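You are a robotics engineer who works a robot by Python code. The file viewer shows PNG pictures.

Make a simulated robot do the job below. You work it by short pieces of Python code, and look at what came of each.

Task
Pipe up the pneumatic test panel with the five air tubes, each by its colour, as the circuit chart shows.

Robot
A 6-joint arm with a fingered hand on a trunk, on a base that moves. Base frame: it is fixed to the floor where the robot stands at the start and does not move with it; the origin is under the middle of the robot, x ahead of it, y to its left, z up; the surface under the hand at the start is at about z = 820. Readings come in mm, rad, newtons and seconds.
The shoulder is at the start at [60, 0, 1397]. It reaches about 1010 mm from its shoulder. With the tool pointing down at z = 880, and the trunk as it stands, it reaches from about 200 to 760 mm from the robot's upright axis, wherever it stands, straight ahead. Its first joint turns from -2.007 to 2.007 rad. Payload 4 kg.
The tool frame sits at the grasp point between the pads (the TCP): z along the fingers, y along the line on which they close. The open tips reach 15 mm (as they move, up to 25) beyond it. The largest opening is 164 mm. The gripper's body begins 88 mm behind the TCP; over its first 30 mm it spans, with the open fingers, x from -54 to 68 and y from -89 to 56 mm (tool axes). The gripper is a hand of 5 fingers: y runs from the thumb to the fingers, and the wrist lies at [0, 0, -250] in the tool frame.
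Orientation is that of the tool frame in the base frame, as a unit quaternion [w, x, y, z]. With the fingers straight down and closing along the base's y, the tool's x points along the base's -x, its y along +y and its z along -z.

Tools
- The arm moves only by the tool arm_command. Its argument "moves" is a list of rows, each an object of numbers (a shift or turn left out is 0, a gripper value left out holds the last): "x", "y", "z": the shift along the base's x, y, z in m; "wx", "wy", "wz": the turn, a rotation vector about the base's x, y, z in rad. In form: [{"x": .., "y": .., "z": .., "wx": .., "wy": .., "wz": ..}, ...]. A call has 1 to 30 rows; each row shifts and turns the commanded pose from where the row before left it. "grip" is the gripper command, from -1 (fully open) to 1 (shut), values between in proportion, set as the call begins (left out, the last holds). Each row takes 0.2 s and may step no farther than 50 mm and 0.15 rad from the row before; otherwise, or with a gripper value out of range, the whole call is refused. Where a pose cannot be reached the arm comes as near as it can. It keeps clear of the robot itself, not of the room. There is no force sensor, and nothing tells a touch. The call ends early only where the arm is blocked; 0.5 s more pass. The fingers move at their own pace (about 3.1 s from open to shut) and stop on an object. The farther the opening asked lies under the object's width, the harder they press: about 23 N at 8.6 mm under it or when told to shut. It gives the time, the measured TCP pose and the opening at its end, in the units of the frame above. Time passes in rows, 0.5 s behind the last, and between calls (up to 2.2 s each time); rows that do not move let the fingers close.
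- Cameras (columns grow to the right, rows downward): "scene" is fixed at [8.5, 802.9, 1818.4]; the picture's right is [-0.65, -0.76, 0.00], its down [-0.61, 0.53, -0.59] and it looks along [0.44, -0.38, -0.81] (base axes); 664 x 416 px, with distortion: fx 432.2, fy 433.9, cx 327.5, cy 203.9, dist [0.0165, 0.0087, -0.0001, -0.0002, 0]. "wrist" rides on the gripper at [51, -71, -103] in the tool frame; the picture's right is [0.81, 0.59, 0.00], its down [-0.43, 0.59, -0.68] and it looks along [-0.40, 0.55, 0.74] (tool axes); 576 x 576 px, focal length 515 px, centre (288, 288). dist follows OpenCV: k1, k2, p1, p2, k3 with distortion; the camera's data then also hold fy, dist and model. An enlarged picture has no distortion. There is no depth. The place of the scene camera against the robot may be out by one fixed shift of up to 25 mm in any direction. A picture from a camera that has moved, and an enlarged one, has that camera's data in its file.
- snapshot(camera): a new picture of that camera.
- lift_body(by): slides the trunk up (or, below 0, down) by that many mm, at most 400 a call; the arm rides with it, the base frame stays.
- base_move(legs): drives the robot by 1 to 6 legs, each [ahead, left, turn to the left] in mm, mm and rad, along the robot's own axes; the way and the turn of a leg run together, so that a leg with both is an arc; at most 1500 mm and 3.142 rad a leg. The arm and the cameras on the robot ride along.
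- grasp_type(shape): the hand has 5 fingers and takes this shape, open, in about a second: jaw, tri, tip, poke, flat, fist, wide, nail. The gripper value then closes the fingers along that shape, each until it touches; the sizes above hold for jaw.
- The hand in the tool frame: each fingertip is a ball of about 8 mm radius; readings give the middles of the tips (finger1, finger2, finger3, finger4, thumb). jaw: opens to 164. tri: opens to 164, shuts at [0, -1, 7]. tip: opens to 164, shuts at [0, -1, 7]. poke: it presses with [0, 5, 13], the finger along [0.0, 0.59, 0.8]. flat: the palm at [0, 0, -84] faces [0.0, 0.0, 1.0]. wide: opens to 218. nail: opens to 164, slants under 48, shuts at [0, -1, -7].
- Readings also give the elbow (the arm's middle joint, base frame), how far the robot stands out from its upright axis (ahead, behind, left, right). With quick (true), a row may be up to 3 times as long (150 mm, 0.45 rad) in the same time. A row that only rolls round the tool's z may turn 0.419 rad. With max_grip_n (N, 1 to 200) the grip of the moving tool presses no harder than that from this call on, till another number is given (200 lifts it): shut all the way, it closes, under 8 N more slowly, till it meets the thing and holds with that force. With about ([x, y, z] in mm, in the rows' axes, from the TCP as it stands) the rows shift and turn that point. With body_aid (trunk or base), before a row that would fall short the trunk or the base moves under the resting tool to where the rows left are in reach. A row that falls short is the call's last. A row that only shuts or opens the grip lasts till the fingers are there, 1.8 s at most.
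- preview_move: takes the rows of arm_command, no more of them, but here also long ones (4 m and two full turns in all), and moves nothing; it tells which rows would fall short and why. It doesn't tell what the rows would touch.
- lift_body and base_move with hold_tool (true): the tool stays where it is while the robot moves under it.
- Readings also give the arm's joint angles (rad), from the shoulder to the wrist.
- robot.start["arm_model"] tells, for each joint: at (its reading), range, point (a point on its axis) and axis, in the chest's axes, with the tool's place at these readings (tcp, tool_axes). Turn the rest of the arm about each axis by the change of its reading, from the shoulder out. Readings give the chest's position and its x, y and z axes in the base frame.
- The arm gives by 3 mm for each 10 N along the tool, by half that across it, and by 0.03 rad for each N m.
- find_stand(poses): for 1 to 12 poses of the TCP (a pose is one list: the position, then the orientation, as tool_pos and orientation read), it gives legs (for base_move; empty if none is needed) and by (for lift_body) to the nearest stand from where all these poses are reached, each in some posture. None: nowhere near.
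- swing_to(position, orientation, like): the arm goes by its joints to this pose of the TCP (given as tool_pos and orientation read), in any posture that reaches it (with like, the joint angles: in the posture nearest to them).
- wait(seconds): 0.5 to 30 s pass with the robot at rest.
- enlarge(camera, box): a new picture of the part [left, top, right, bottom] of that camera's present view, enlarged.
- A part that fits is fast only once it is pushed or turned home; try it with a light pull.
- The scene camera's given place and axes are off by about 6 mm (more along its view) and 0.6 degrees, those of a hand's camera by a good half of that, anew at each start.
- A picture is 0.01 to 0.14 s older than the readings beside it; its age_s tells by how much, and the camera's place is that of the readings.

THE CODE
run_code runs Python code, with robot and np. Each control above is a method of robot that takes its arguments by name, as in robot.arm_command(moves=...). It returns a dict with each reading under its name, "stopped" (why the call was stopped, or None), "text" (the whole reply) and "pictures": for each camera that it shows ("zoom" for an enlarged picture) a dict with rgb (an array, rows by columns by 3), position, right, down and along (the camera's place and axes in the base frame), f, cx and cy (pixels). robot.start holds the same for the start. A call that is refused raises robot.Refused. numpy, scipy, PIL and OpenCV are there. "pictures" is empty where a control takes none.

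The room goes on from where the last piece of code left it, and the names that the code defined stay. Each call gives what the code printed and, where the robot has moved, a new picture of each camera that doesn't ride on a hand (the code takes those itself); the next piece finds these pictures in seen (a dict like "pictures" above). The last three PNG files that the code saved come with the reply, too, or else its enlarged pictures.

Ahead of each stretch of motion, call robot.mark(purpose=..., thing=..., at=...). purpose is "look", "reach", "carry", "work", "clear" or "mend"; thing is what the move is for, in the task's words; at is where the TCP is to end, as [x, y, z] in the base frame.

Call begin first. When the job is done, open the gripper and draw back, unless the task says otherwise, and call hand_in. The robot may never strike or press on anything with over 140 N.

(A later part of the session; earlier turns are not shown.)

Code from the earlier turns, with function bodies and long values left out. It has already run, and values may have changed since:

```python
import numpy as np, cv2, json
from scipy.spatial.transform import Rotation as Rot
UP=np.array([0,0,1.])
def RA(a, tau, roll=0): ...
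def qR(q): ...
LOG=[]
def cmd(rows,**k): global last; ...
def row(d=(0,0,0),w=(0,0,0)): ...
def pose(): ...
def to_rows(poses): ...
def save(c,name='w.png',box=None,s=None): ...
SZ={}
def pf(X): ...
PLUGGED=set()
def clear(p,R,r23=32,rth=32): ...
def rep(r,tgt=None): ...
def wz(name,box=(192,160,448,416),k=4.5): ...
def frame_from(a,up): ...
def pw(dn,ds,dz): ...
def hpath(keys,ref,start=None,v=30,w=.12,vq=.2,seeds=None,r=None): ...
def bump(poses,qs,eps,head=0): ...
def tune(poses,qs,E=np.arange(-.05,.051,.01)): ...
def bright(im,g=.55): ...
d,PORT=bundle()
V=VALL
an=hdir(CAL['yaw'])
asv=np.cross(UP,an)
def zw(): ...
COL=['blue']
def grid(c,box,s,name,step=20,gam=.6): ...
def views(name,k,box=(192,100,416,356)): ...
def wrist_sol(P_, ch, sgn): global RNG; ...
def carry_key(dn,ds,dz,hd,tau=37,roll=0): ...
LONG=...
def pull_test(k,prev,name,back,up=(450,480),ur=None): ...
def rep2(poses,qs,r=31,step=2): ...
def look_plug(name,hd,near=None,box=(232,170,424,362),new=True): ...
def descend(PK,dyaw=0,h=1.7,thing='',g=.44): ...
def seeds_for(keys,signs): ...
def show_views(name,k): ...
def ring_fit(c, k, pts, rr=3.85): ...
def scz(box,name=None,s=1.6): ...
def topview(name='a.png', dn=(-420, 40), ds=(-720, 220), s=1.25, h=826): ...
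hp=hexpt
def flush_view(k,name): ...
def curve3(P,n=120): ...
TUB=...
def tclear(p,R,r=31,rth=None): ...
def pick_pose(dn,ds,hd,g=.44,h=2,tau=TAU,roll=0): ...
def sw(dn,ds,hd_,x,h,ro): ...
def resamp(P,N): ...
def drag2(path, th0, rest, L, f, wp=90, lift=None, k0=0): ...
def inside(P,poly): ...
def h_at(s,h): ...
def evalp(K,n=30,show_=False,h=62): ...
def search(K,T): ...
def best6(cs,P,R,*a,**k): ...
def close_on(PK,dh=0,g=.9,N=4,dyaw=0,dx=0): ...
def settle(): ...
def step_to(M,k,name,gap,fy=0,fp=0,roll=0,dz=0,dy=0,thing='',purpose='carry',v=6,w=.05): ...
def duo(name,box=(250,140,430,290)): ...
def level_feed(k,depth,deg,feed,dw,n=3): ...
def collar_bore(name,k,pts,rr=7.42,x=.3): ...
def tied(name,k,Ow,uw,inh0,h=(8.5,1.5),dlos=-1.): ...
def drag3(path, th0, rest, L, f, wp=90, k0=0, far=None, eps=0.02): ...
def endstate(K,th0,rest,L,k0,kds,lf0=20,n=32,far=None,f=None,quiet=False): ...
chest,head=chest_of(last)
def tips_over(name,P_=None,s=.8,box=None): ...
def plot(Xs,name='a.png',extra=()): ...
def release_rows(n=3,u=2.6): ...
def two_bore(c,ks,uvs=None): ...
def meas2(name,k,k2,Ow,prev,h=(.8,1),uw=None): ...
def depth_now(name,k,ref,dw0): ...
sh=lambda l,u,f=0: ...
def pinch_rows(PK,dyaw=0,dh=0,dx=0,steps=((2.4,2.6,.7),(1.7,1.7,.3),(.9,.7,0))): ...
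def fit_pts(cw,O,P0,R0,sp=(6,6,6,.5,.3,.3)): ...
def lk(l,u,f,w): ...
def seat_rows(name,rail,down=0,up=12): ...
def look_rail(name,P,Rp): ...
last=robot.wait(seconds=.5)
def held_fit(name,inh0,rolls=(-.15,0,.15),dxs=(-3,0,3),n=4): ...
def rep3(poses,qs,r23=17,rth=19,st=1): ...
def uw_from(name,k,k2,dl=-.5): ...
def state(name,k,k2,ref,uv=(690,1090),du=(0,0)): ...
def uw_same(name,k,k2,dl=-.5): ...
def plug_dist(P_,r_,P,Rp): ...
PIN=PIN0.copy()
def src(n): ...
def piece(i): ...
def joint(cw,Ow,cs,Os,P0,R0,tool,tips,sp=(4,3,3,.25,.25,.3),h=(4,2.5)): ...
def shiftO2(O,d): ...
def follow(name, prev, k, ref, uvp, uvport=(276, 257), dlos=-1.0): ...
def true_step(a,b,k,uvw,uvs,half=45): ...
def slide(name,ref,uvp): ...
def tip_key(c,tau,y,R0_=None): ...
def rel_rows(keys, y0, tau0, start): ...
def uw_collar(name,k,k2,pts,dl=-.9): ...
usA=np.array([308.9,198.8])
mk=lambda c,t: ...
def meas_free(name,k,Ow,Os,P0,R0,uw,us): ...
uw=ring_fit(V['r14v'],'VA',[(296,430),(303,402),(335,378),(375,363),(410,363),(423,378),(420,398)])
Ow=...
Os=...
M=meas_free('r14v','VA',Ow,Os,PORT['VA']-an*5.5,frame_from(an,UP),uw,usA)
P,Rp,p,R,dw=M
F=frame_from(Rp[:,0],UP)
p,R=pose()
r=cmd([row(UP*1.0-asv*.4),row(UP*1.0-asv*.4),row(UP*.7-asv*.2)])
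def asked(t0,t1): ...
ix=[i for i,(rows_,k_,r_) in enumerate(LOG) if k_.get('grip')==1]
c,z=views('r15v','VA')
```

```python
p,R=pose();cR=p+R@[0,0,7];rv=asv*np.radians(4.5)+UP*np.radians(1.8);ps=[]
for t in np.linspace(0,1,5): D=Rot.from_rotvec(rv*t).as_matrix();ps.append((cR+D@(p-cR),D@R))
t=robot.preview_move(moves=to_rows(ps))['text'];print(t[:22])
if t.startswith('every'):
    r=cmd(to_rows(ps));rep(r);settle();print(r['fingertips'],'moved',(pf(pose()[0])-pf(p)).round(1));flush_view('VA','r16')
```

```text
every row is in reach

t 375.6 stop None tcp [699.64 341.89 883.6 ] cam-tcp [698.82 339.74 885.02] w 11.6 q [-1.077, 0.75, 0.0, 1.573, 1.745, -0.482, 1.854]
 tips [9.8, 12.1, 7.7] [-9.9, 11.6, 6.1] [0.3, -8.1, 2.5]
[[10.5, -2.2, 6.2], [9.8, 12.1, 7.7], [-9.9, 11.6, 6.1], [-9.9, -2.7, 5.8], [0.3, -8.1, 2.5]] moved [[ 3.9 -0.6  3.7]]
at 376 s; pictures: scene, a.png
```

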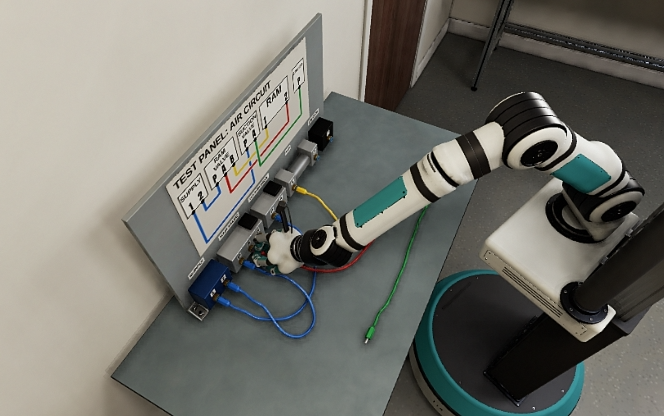

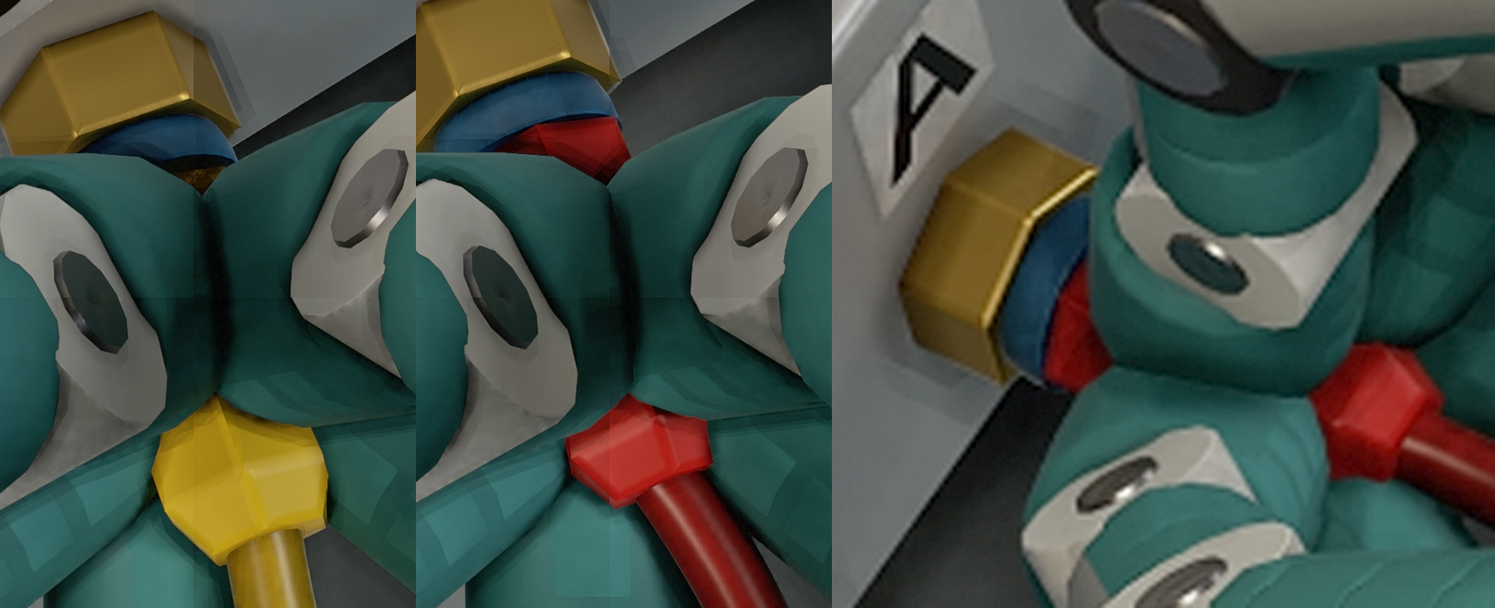

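```python
pull_test('VA','r16','r17',11.5,(400,480),(560,995));settle();print(last['tool_pos'],pf(np.array(last['tool_pos'])).round(1))
```

```text
moved [-2.1 -0.3 -1.1] of -11.5
port px [-17 -24] 1.0 plug px [-17 -28] 0.95
[518.9, 576.6, 881.9] [[ -26.  -145.     5.5]]
at 377 s; pictures: scene, a.png
```

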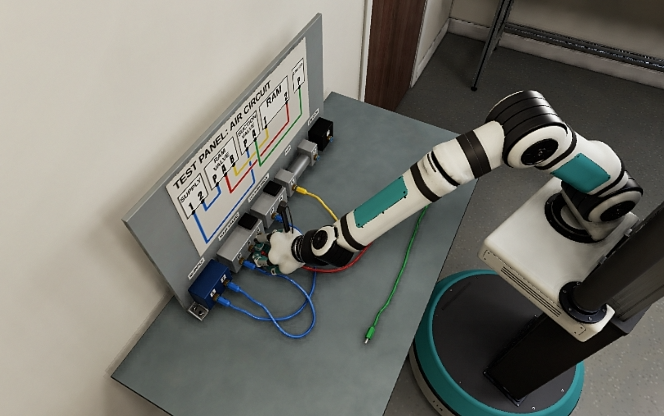

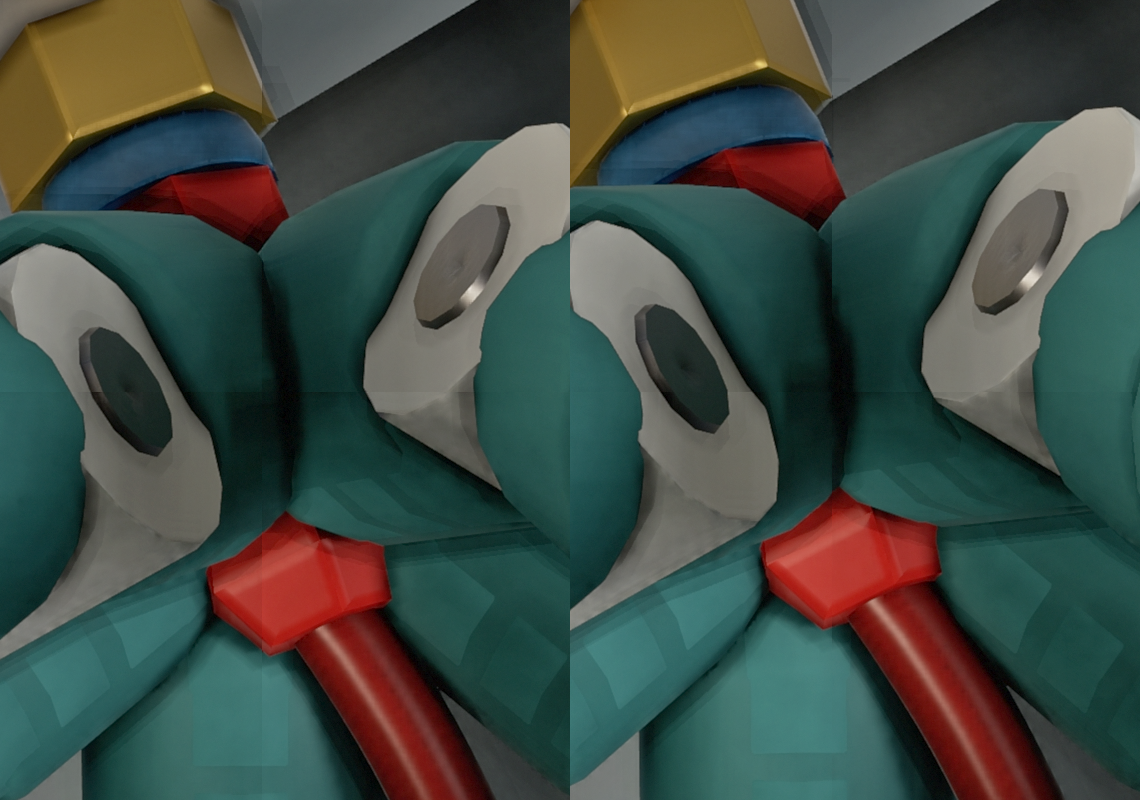

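```python
PLUGGED.add('VA');cf=wz('r17f',(0,0,576,576),1.8);save(bright(cf['rgb'],.65),'a.png',s=1);topview('b.png');z=scz((235,225,335,300),'c.png',1.6)
```

```text
at 377 s; pictures: a.png, b.png, c.png
```

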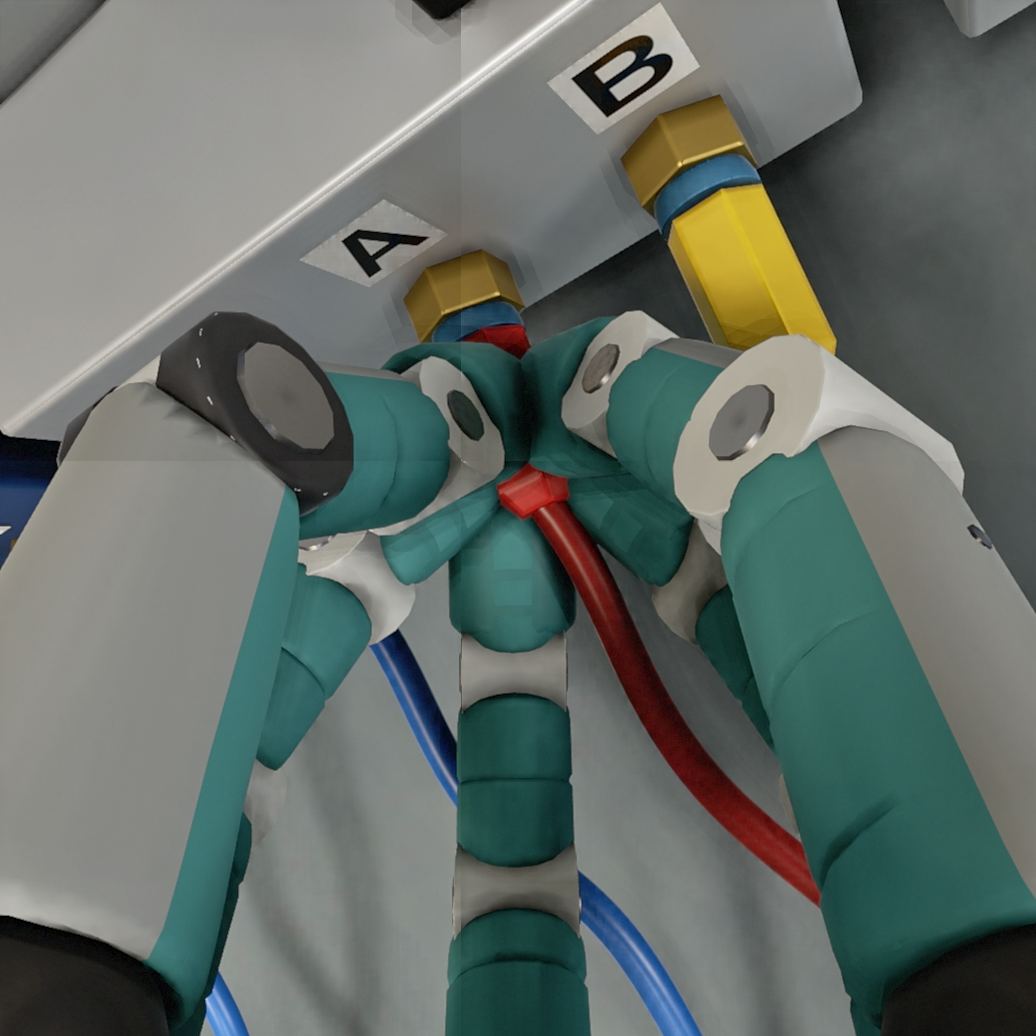

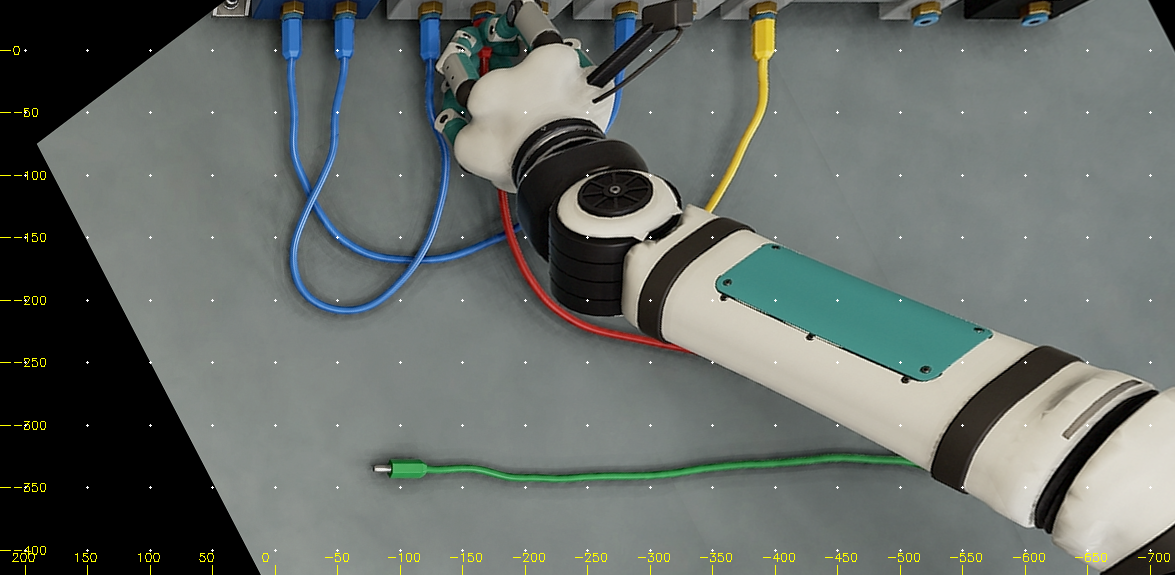

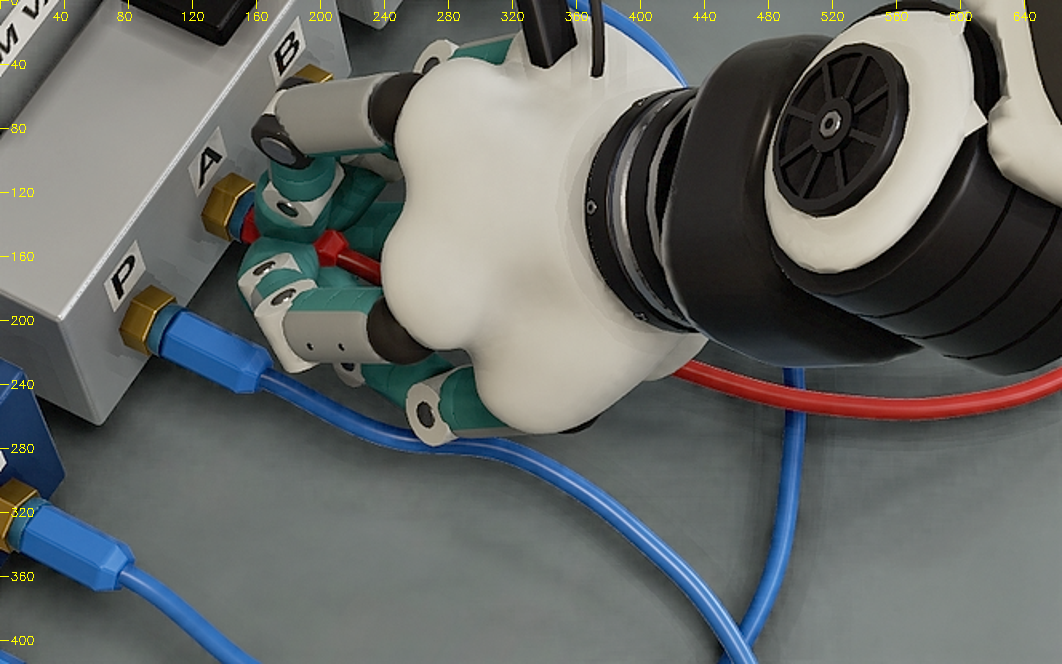

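```python
TUB['r']=curve3([(-28,-145,0),(-70,-150,-6),(-125,-168,-20),(-175,-186,-34),(-215,-222,-45),(-235,-285,-50),(-245,-360,-51),(-255,-450,-51),(-257,-525,-50)])
curG=np.array([(-335,-120),(-335,-160),(-342,-205),(-342,-280),(-335,-350),(-329,-430),(-328,-490),(-335,-545),(-334,-580)],float)
thG,LG=resamp(curG,20);restG=thG.copy();print(LG,np.degrees(thG).round(0));outs=[curG]
KS=([(-335,-113,89),(-260,-160,50),(-140,-240,15),(-46,-297,0)],
    [(-335,-113,89),(-270,-120,70),(-170,-170,42),(-80,-250,15),(-46,-297,0)],
    [(-335,-113,89),(-270,-112,74),(-170,-140,52),(-75,-200,30),(-53,-260,10),(-46,-297,0)],
    [(-335,-113,89),(-270,-112,74),(-160,-130,55),(-65,-170,38),(-53,-250,12),(-46,-297,0)])
for K in KS:
    Ms,Fs,Hs,Xs,th=endstate(K,thG,restG,LG,0.,-297,lf0=30);outs.append(Xs[-3]);print('   R rear',Xs[-3][-1].round(0),np.degrees(th[-1]).round(0))
plot(outs)
COL[0]='green'
goal=pick_pose(-335,-113,89,h=23);qg=wrist_sol(goal,chest,1);print(qg.round(2))
p,R=pose();p=p-an*1.5;a_=R@[0,-1,0.];a_[2]=0;a_/=np.linalg.norm(a_)
poses,qs=hpath([(p-an*7+UP*5,R),(p-an*13+UP*20,R),(p-an*32+asv*3+UP*42,RA(a_,np.radians(47))),pw(-180,-125,42),pw(-305,-105,10),goal],np.array([0,0,7.]),start=(p,R),seeds=[None,None,None,None,None,qg],v=36,w=.13,vq=.24)
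rep2(poses,qs,r=23.6,step=2);print([float(tclear(*P_,23.6 if i<4 else 31)[0]) for i,P_ in enumerate(poses)]);ps=tune(poses,qs,np.arange(-.02,.021,.004))
```

```text
462.0386121463892 [274. 264. 261. 262. 267. 271. 274. 275. 276. 276. 275. 274. 274. 274. 272. 269. 263. 262. 265. 274.]
M [ 2.3  0.2 -0.1  0.1  0.7  1.5  2.2  3.   3.6  4.   4.4  5.3] held M 5.5 F [-0.76 -0.31] -> free heading 7 F(n,s) [0.84 0.34]
   R rear [-350. -584.] 256.0
M [2.3 0.5 0.8 0.7 0.2 0.1 0.4 0.6 0.9 1.4 2.  3.1] held M 3.4 F [-0.61 -0.05] -> free heading 4 F(n,s) [0.52 0.26]
   R rear [-346. -571.] 261.0
M [ 2.3  0.   0.1  0.   0.2  0.5  0.4  0.4 -0.1 -1.5 -2.1 -0.2] held M 0.4 F [-0.32  0.28] -> free heading -1 F(n,s) [-0.04  0.22]
   R rear [-344. -551.] 264.0
M [ 2.3  0.1  0.  -0.2 -0.1  0.1  0.  -0.1 -1.9 -3.1 -3.4 -1.1] held M -0.5 F [-0.23  0.35] -> free heading -2 F(n,s) [0.05 0.2 ]
   R rear [-353. -540.] 262.0
[-1.1   0.39  0.    2.14  1.28  0.48  1.17]
0 [ -22. -147.    3.] tau 49 [ 1.72 -0.49  1.88] (np.float64(0.4), 'f1', 'VB') low 35
2 [ -40. -146.   31.] tau 48 [ 1.8  -0.51  1.82] (np.float64(18.9), 'f3', 'VA') low 63
4 [ -90. -138.   44.] tau 46 [ 1.89 -0.51  1.62] (np.float64(61.4), 'f1', 'VA') low 76
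6 [-145. -130.   43.] tau 43 [ 1.87 -0.45  1.46] (np.float64(103.6), 'f1', 'VA') low 74
8 [-195. -123.   41.] tau 41 [ 1.82 -0.33  1.34] (np.float64(147.4), 'f1', 'VA') low 72
10 [-242. -118.   32.] tau 39 [ 1.73 -0.16  1.25] (np.float64(188.4), 'f1', 'VA') low 64
12 [-284. -111.   19.] tau 38 [1.59 0.06 1.19] (np.float64(221.4), 'f1', 'VA') low 51
14 [-313. -102.    6.] tau 37 [1.45 0.27 1.17] (np.float64(236.3), 'f1', 'VA') low 39
16 [-331.  -95.   -8.] tau 37 [1.32 0.44 1.16] (np.float64(243.4), 'f1', 'VP') low 26
17 [-335.  -93.  -11.] tau 37 [1.29 0.48 1.16] (np.float64(245.0), 'f1', 'VP') low 24
[-8.5, -2.4, 11.5, 26.0, 22.9, 25.4, 28.8, 35.0, 45.0, 56.9, 64.5, 66.3, 69.5, 73.1, 76.7, 80.0, 81.5, 81.7]
ok eps [-0.004, 0.0, 0.004]
at 377 s; pictures: scene, a.png
```

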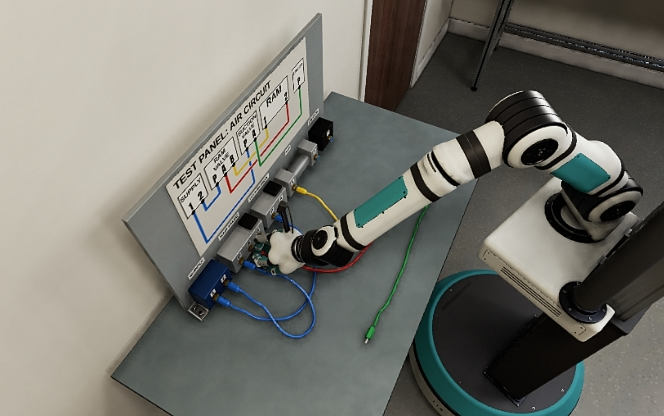

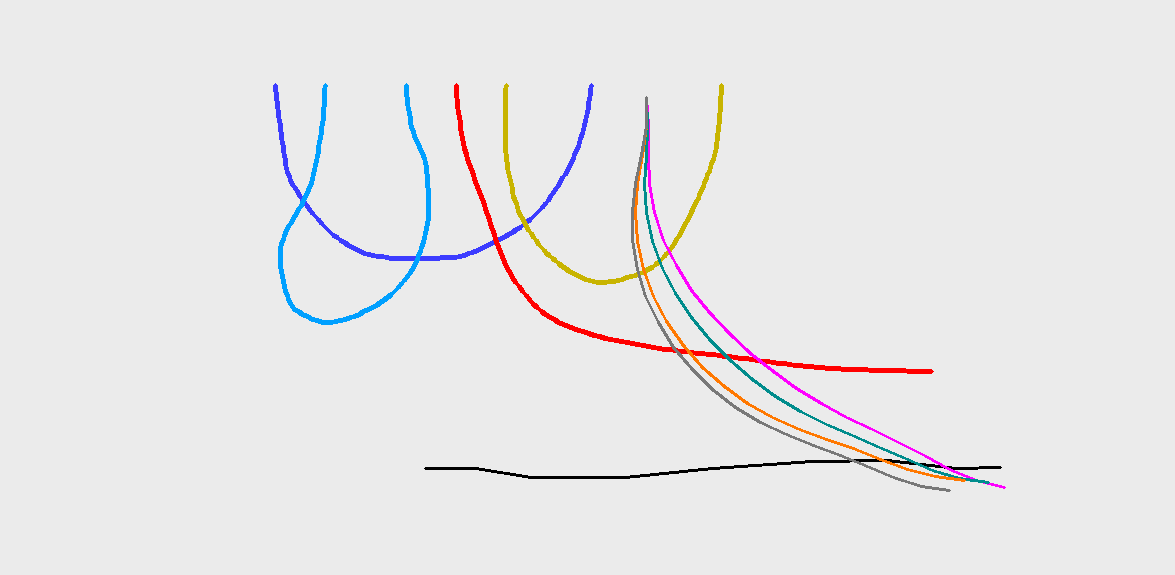

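```python
ps=bump(poses,qs,0.,head);rows=to_rows(ps)
robot.mark(purpose='clear',thing='red tube in '+LONG['VA'],at=ps[3][0].tolist())
r=cmd([row()]*3+rows[:3],grip=.63,max_grip_n=4);rep(r,ps[3])
t=robot.preview_move(moves=rows[3:])['text'];print(t[:22])
if r['stopped'] is None and t.startswith('every'):
    robot.mark(purpose='reach',thing='green tube: left plug',at=goal[0].tolist())
    r=cmd(rows[3:],grip=.44);rep(r,goal);settle()
    PK=look_plug('g1',89,near=pw(-335,-106,-48));topview('b.png')
else: print(t)
```

```text
t 379.1 stop None tcp [652.11 344.31 925.  ] cam-tcp [653.78 342.79 925.92] w 30.7 q [-1.131, 0.6, 0.0, 1.689, 1.881, -0.527, 1.714]
 tips [14.3, 18.8, 5.9] [-14.5, 19.3, 6.9] [0.1, -23.0, 6.1]
 err [ 0.04 -1.6   0.04] rot(mrad) [-1.31  2.63 -1.34]
every row is in reach

t 382.2 stop None tcp [387.68 393.55 868.3 ] cam-tcp [389.67 392.2  868.76] w 46.1 q [-1.103, 0.386, 0.0, 2.145, 1.29, 0.475, 1.159]
 tips [17.8, 25.1, 6.2] [-18.2, 24.6, 6.8] [-0.3, -30.9, 6.6]
 err [ 1.16 -0.54 -2.21] rot(mrad) [-6.69 -4.99  3.96]
score 80 pinch place pf [-334.5 -111.3  -48.6] heading,pitch,roll [90.4  0.3 -0.2]
 tips rel. to pinch place (fwd,left,up) [[-3.3, -18.6, 21.1], [-1.8, 17.3, 20.7]] hand yaw off -0.9
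at 382 s; pictures: scene, a.png, b.png
```

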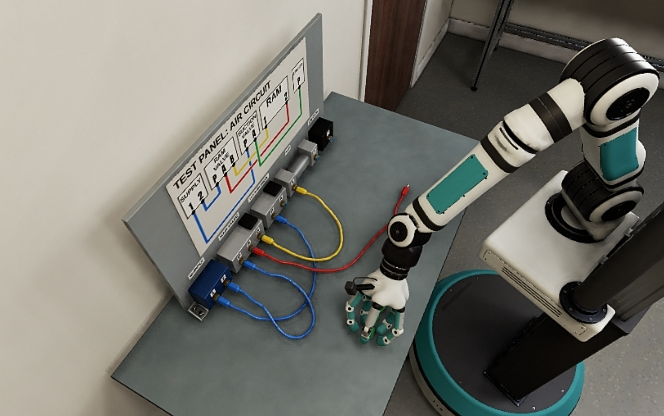

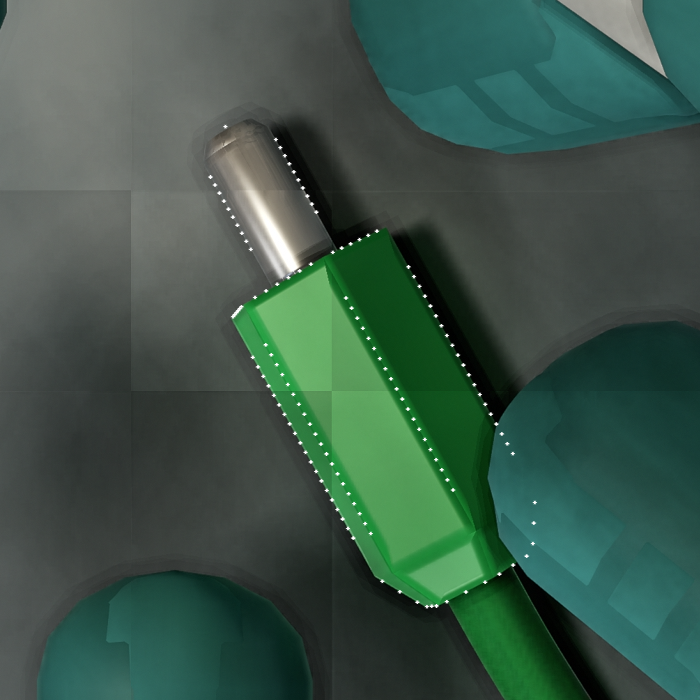

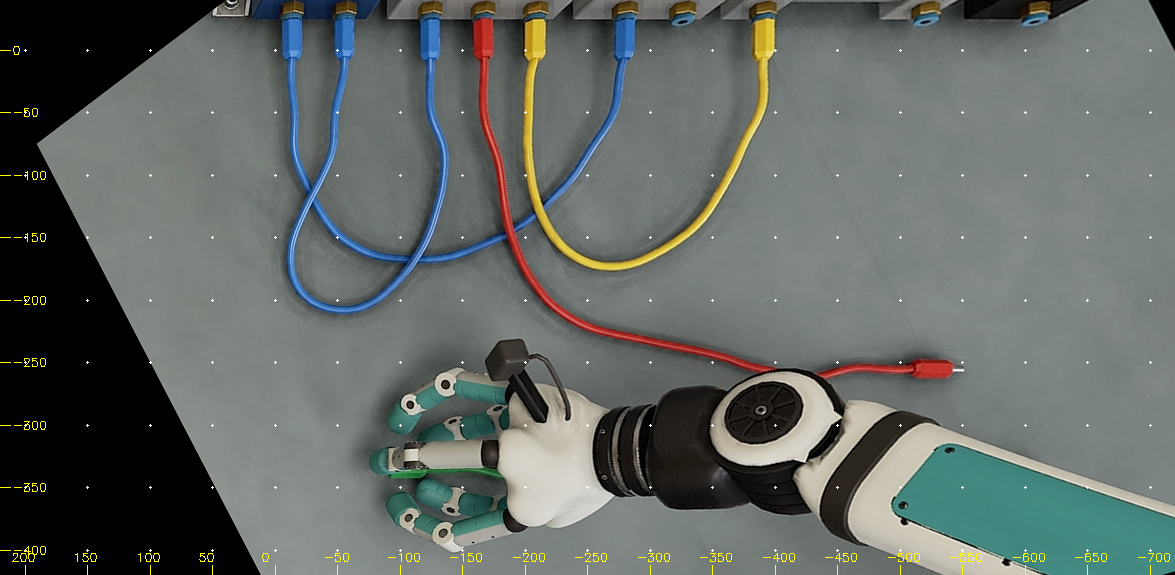

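```python
TUB['r']=curve3([(-28,-145,0),(-70,-148,-6),(-125,-168,-20),(-175,-186,-34),(-215,-232,-45),(-234,-300,-50),(-250,-370,-51),(-262,-420,-51),(-255,-470,-51),(-256,-512,-50)])
descend(PK,0,h=1.0,thing='green tube: left plug');settle();print(zw())
PK=look_plug('g2',90.4,near=pw(-335,-105,-48))
```

```text
t 383.8 stop None tcp [387.11 396.15 850.8 ] cam-tcp [388.16 395.19 850.6 ] w 46.1 q [-1.101, 0.436, 0.0, 2.135, 1.365, 0.48, 1.066]
 tips [17.8, 25.1, 6.2] [-18.2, 24.6, 6.8] [-0.3, -30.9, 6.6]
 err [-0.45  0.72  1.15] rot(mrad) [-1.17  3.   -6.6 ]
[850.7 830.5 830.4 850.6 863.9]
score 88 pinch place pf [-335.  -111.4  -48.5] heading,pitch,roll [90.2  0.2 -0. ]
 tips rel. to pinch place (fwd,left,up) [[0.2, -17.7, 2.6], [1.1, 18.3, 2.5]] hand yaw off -0.3
at 384 s; pictures: scene, a.png
```

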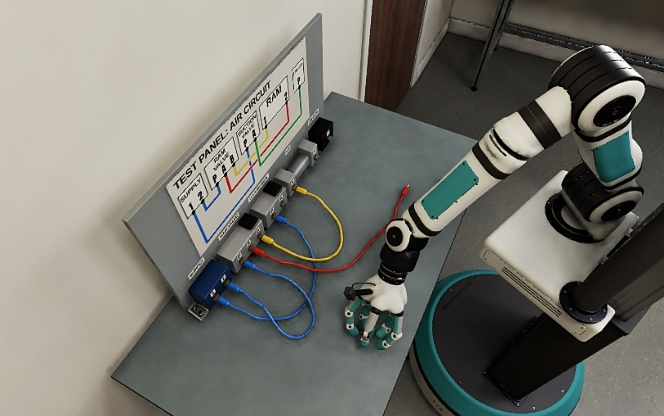

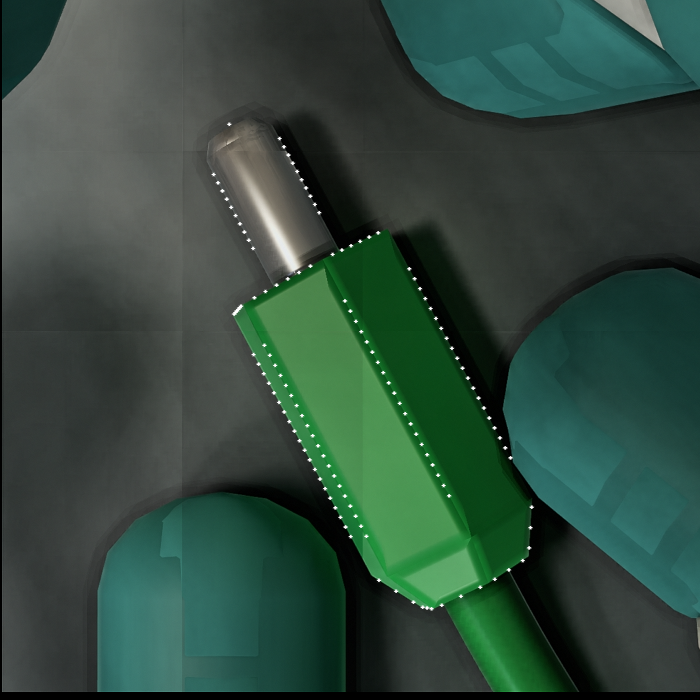

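```python
robot.mark(purpose='reach',thing='green tube: pinch its left plug',at=pose()[0].tolist())
r=close_on(PK,dh=1.5,dx=.5);settle();c=wz('g3',(208,150,416,358),5.54)
save(np.hstack([bright(V[n]['rgb'],.6) for n in('m8','g3')]),'b.png',s=.6)
print(pf(np.array(r['tool_pos'])+qR(r['orientation'])@PIN).round(1),pf(pose()[0]+pose()[1]@PIN).round(1))
KK=[(-329,-110,-30,88,40),(-305,-108,0,82,47),(-250,-116,16,70,50),(-170,-148,19,50,51),(-85,-205,20,30,51),(-55,-262,18,10,50),(-49,-291,11,2,46),(-46,-297,0.5,0,43)]
for K in KK:
    g_=carry_key(*K);print(K,[wrist_sol(g_,chest,sg)[4:].round(2).tolist() for sg in(1,-1)],tclear(*g_,16,12)[:3],clear(*g_,16,12))
Ms,Fs,Hs,Xs,th=endstate([(-335,-111,90)]+[(K[0],K[1],K[3]) for K in KK[1:]],thG,restG,LG,0.,-297,lf0=30)
```

```text
t 385.3 stop None tcp [387.23 387.05 839.4 ] cam-tcp [388.87 386.03 839.52] w 12.1 q [-1.087, 0.45, 0.0, 2.152, 1.415, 0.482, 0.997]
 tips [13.1, 9.3, 5.7] [-12.8, 8.6, 7.2] [-0.3, -13.0, 5.0]
[[10.3, -4.3, 4.2], [13.1, 9.3, 5.7], [-12.8, 8.6, 7.2], [-11.1, -4.1, 4.5], [-0.3, -13.0, 5.0]] [838.7 829.4 828.6 838.4 843.3]
[[-335.9 -107.1  -48.6]] [[-334.3 -108.2  -48.4]]
(-329, -110, -30, 88, 40) [[1.48, 0.51, 0.95], [4.62, -0.51, 4.09]] (np.float64(87.3), 'f1', 'b2') (np.float64(245.0), 'f1', 'VP')
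(-305, -108, 0, 82, 47) [[1.7, 0.55, 0.81], [-1.44, -0.55, 3.95]] (np.float64(82.6), 'f1', 'b2') (np.float64(226.9), 'f1', 'VA')
(-250, -116, 16, 70, 50) [[1.92, 0.49, 0.75], [-1.23, -0.49, 3.89]] (np.float64(56.2), 'f2', 'b2') (np.float64(183.6), 'f1', 'VA')
(-170, -148, 19, 50, 51) [[2.39, 0.35, 0.52], [-0.75, -0.35, 3.67]] (np.float64(37.2), 'f2', 'r') (np.float64(119.7), 'f1', 'VB')
(-85, -205, 20, 30, 51) [[3.11, 0.23, 0.03], [-0.03, -0.23, 3.17]] (np.float64(21.6), 'f3', 'y') (np.float64(48.6), 'f1', 'VB')
(-55, -262, 18, 10, 50) [[4.15, 0.31, -0.76], [1.01, -0.31, 2.38]] (np.float64(11.9), 'f3', 'b1') (np.float64(23.5), 'f4', 'SP')
(-49, -291, 11, 2, 46) [[4.59, 0.33, -1.11], [1.45, -0.33, 2.03]] (np.float64(21.7), 'f3', 'b1') (np.float64(21.9), 'f4', 'SP')
(-46, -297, 0.5, 0, 43) [[-1.48, 0.32, -1.3], [1.66, -0.32, 1.84]] (np.float64(19.5), 'f2', 'y') (np.float64(18.1), 'f4', 'SP')
M [ 2.   0.1 -0.5 -0.3  0.   0.3  0.3  0.2  0.3  0.4 -0.9  1.3] held M 1.7 F [-0.48  0.14] -> free heading 1 F(n,s) [0.03 0.22]
at 385 s; pictures: scene, b.png
```

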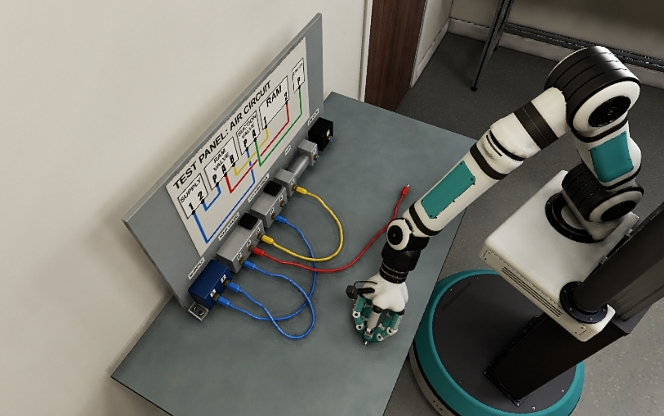

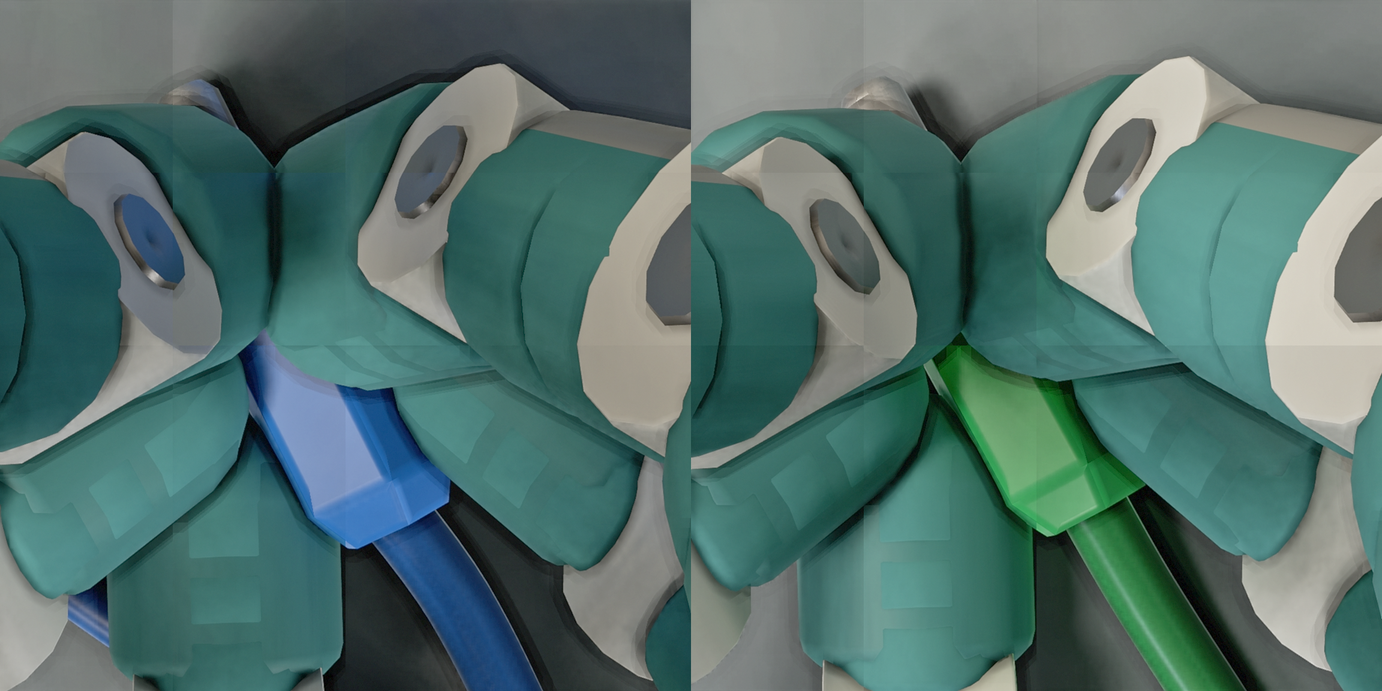

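```python
keys=[carry_key(-329,-109,-30,88,40),carry_key(-305,-108,-4,82,45),carry_key(-250,-116,12,70,47),carry_key(-175,-146,17,51,44),pw(-88,-203,19),carry_key(-56,-262,17,11,44),carry_key(-47,-291,11,2,43),carry_key(-43,-297,2.5,0,41)]
sd=seeds_for(keys,[1,1,1,1,0,-1,-1,-1])
poses,qs=hpath(keys,PIN,seeds=sd,v=26,w=.11,vq=.22)
rep3(poses,qs,16,12)
ps=tune(poses,qs,np.arange(-.02,.021,.004))
```

```text
[[1.48, 0.51, 0.95], [1.64, 0.52, 0.87], [1.8, 0.44, 0.87], [1.87, 0.22, 1.04], None, [1.53, -0.21, 1.83], [1.7, -0.3, 1.77], [1.85, -0.32, 1.65]]
0 [-334. -108.  -48.] hd 90 pitch -0 roll 0 [1.39 0.48 1.01] 81.8 f1 b2 248.9
1 [-333. -109.  -40.] hd 89 pitch 1 roll 0 [1.43 0.49 0.98] 84.4 f1 b2 247.5
2 [-326. -109.  -24.] hd 87 pitch 4 roll -0 [1.51 0.51 0.93] 87.4 f1 b2 242.8
3 [-309. -108.   -7.] hd 83 pitch 7 roll -0 [1.62 0.52 0.88] 82.0 f1 b2 229.8
4 [-288. -109.    3.] hd 78 pitch 9 roll 1 [1.71 0.51 0.87] 72.2 f1 b2 211.9
5 [-264. -112.   10.] hd 73 pitch 10 roll 0 [1.78 0.47 0.87] 59.6 f1 b2 192.8
6 [-241. -120.   13.] hd 68 pitch 10 roll -0 [1.82 0.42 0.87] 50.6 f2 b2 174.7
7 [-218. -129.   15.] hd 63 pitch 9 roll -0 [1.85 0.36 0.91] 44.0 f2 b2 157.7
8 [-196. -137.   16.] hd 57 pitch 8 roll -0 [1.87 0.28 0.97] 40.5 f2 b2 140.0
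9 [-174. -146.   17.] hd 51 pitch 7 roll 0 [1.88 0.21 1.04] 37.1 f3 b2 120.8
10 [-152. -157.   18.] hd 45 pitch 6 roll 0 [1.86 0.15 1.13] 31.7 f2 r 100.8
11 [-132. -169.   18.] hd 39 pitch 6 roll 1 [1.81 0.09 1.26] 28.1 f2 y 83.2
12 [-113. -182.   19.] hd 33 pitch 5 roll 2 [1.75 0.04 1.4 ] 22.4 f2 y 66.5
13 [ -91. -201.   19.] hd 25 pitch 5 roll 2 [ 1.66 -0.04  1.59] 20.9 f3 y 48.9
14 [ -77. -216.   19.] hd 20 pitch 6 roll 3 [ 1.6  -0.09  1.71] 20.0 f2 b1 41.1
15 [ -67. -236.   18.] hd 15 pitch 6 roll 2 [ 1.55 -0.14  1.79] 13.5 f2 b1 27.3
16 [ -58. -257.   17.] hd 12 pitch 7 roll 1 [ 1.53 -0.2   1.84] 12.0 f3 b1 22.8
17 [ -52. -275.   15.] hd 8 pitch 7 roll -1 [ 1.57 -0.26  1.83] 14.8 f3 b1 18.9
18 [ -48. -289.   12.] hd 3 pitch 6 roll -0 [ 1.68 -0.3   1.79] 21.1 f3 b1 20.3
19 [ -45. -295.    7.] hd 1 pitch 5 roll 0 [ 1.78 -0.32  1.71] 21.6 f3 b1 19.6
20 [ -43. -297.    2.] hd -0 pitch 4 roll -0 [ 1.84 -0.32  1.65] 21.2 f3 b1 17.6
ok eps [0.008, 0.012, 0.016]
at 385 s; pictures: scene
```

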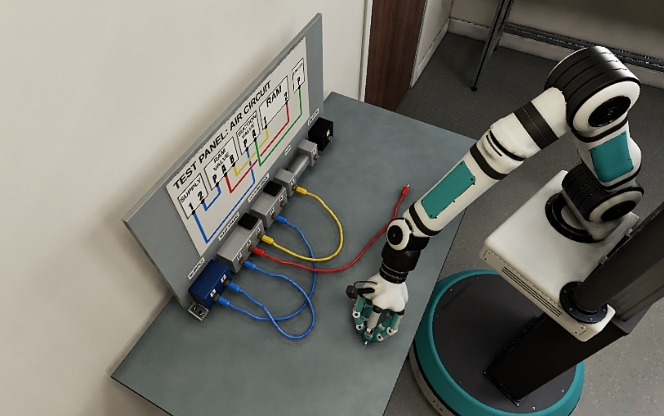

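```python
keys[4]=pw(-90,-203,22);keys[5]=carry_key(-58,-262,22,11,44);keys[6]=carry_key(-47,-291,13,2,43)
poses,qs=hpath(keys,PIN,seeds=sd,v=26,w=.11,vq=.22);ps=tune(poses,qs,np.arange(-.02,.021,.004))
if ps is not None:
    robot.mark(purpose='carry',thing='green tube to '+LONG['SA'],at=ps[-1][0].tolist())
    r=cmd(to_rows(ps));rep(r,ps[-1]);settle();show_views('g4','SA')
```

```text
ok eps [0.008, 0.012, 0.016]
t 389.5 stop None tcp [681.56 190.29 890.1 ] cam-tcp [681.78 188.21 890.54] w 11.6 q [-0.855, 0.532, 0.0, 1.866, 1.801, -0.316, 1.695]
 tips [11.8, 9.7, 7.1] [-10.4, 8.5, 7.1] [-0.3, -11.0, 5.4]
 err [ 0.57 -1.23 -0.19] rot(mrad) [-2.17 -6.58  2.53]
bores [311.39 252.86] [315.35 202.08]
at 390 s; pictures: scene, a.png, b.png
```

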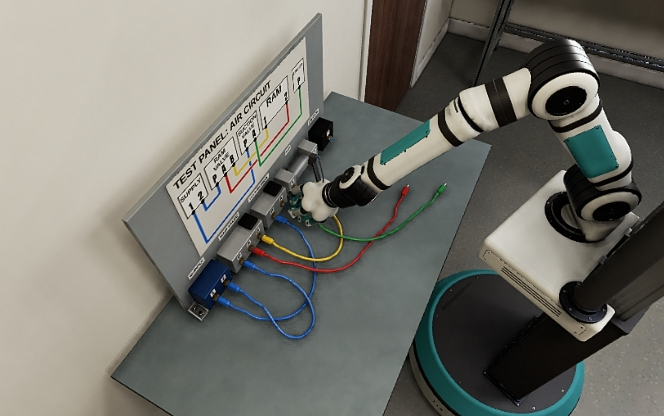

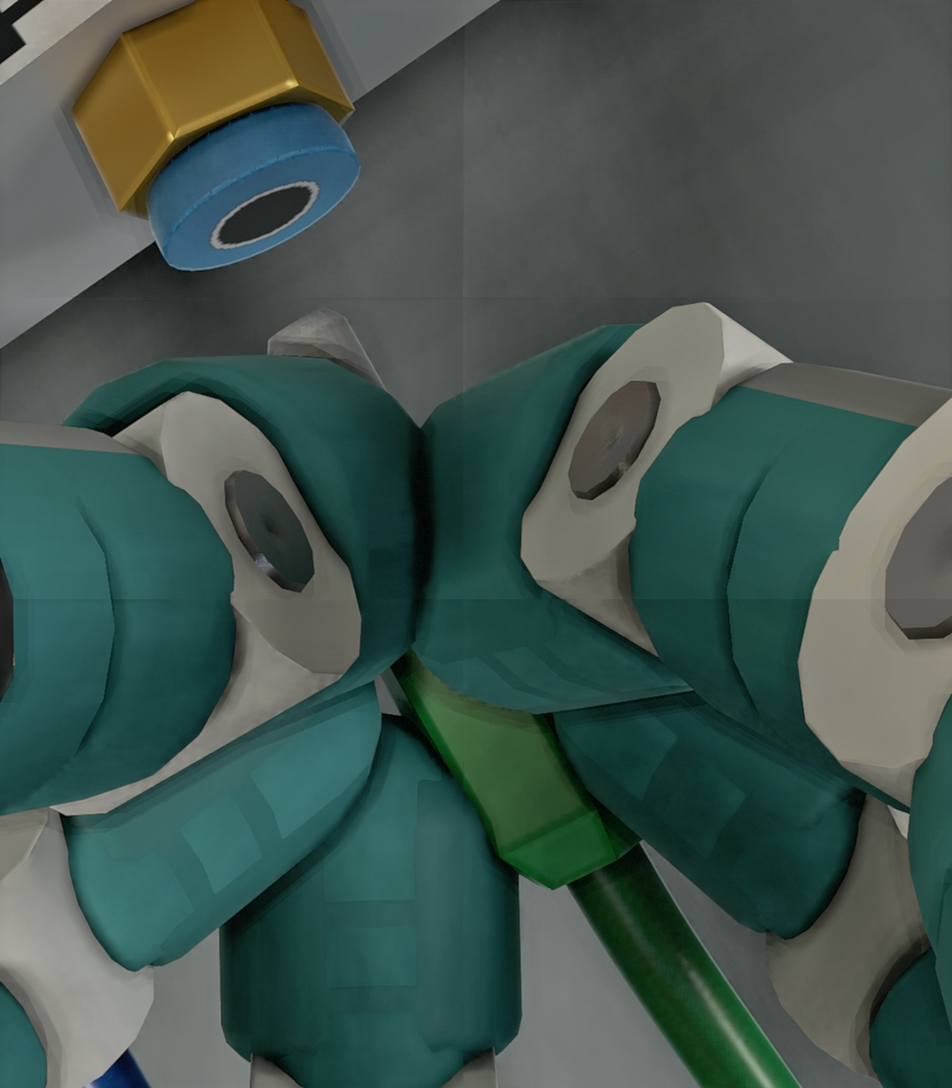

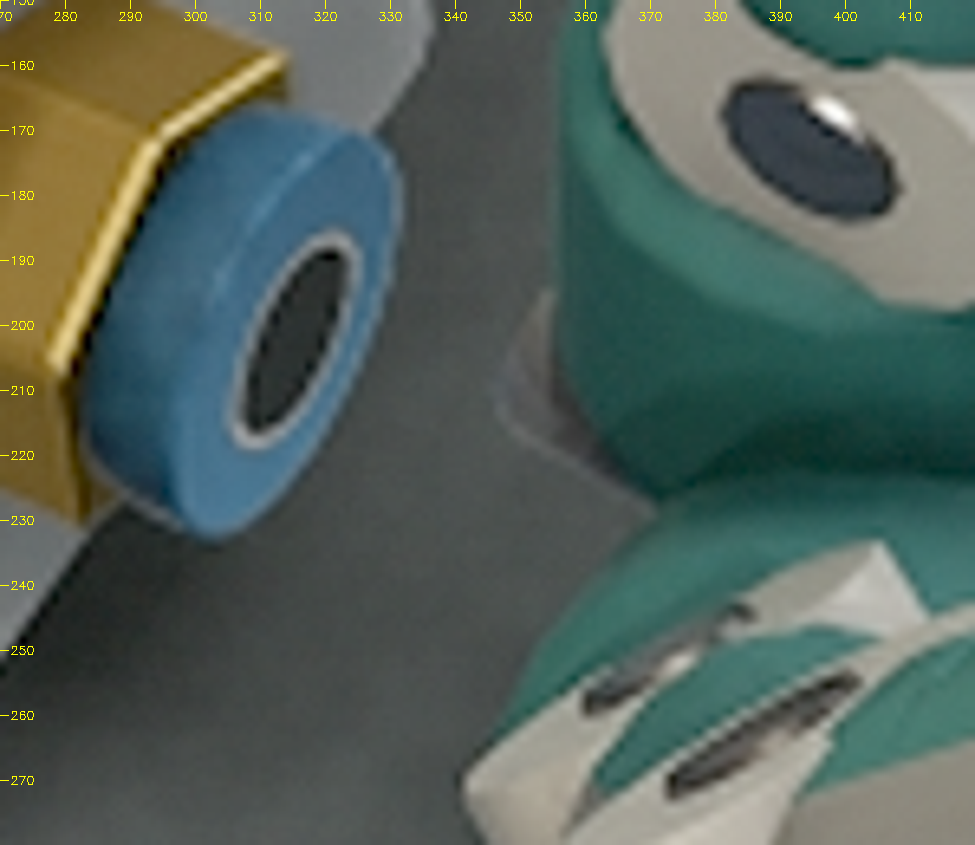

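```python
c=V['g4'];grid(c,(440,730,800,1110),3,'a.png',20,.5);grid(c,(290,335,470,475),6,'b.png',10,.5);grid(SZ['g4'],(330,170,520,300),5.5,'c.png',10,.5)
```

```text
at 390 s; pictures: a.png, b.png, c.png
```

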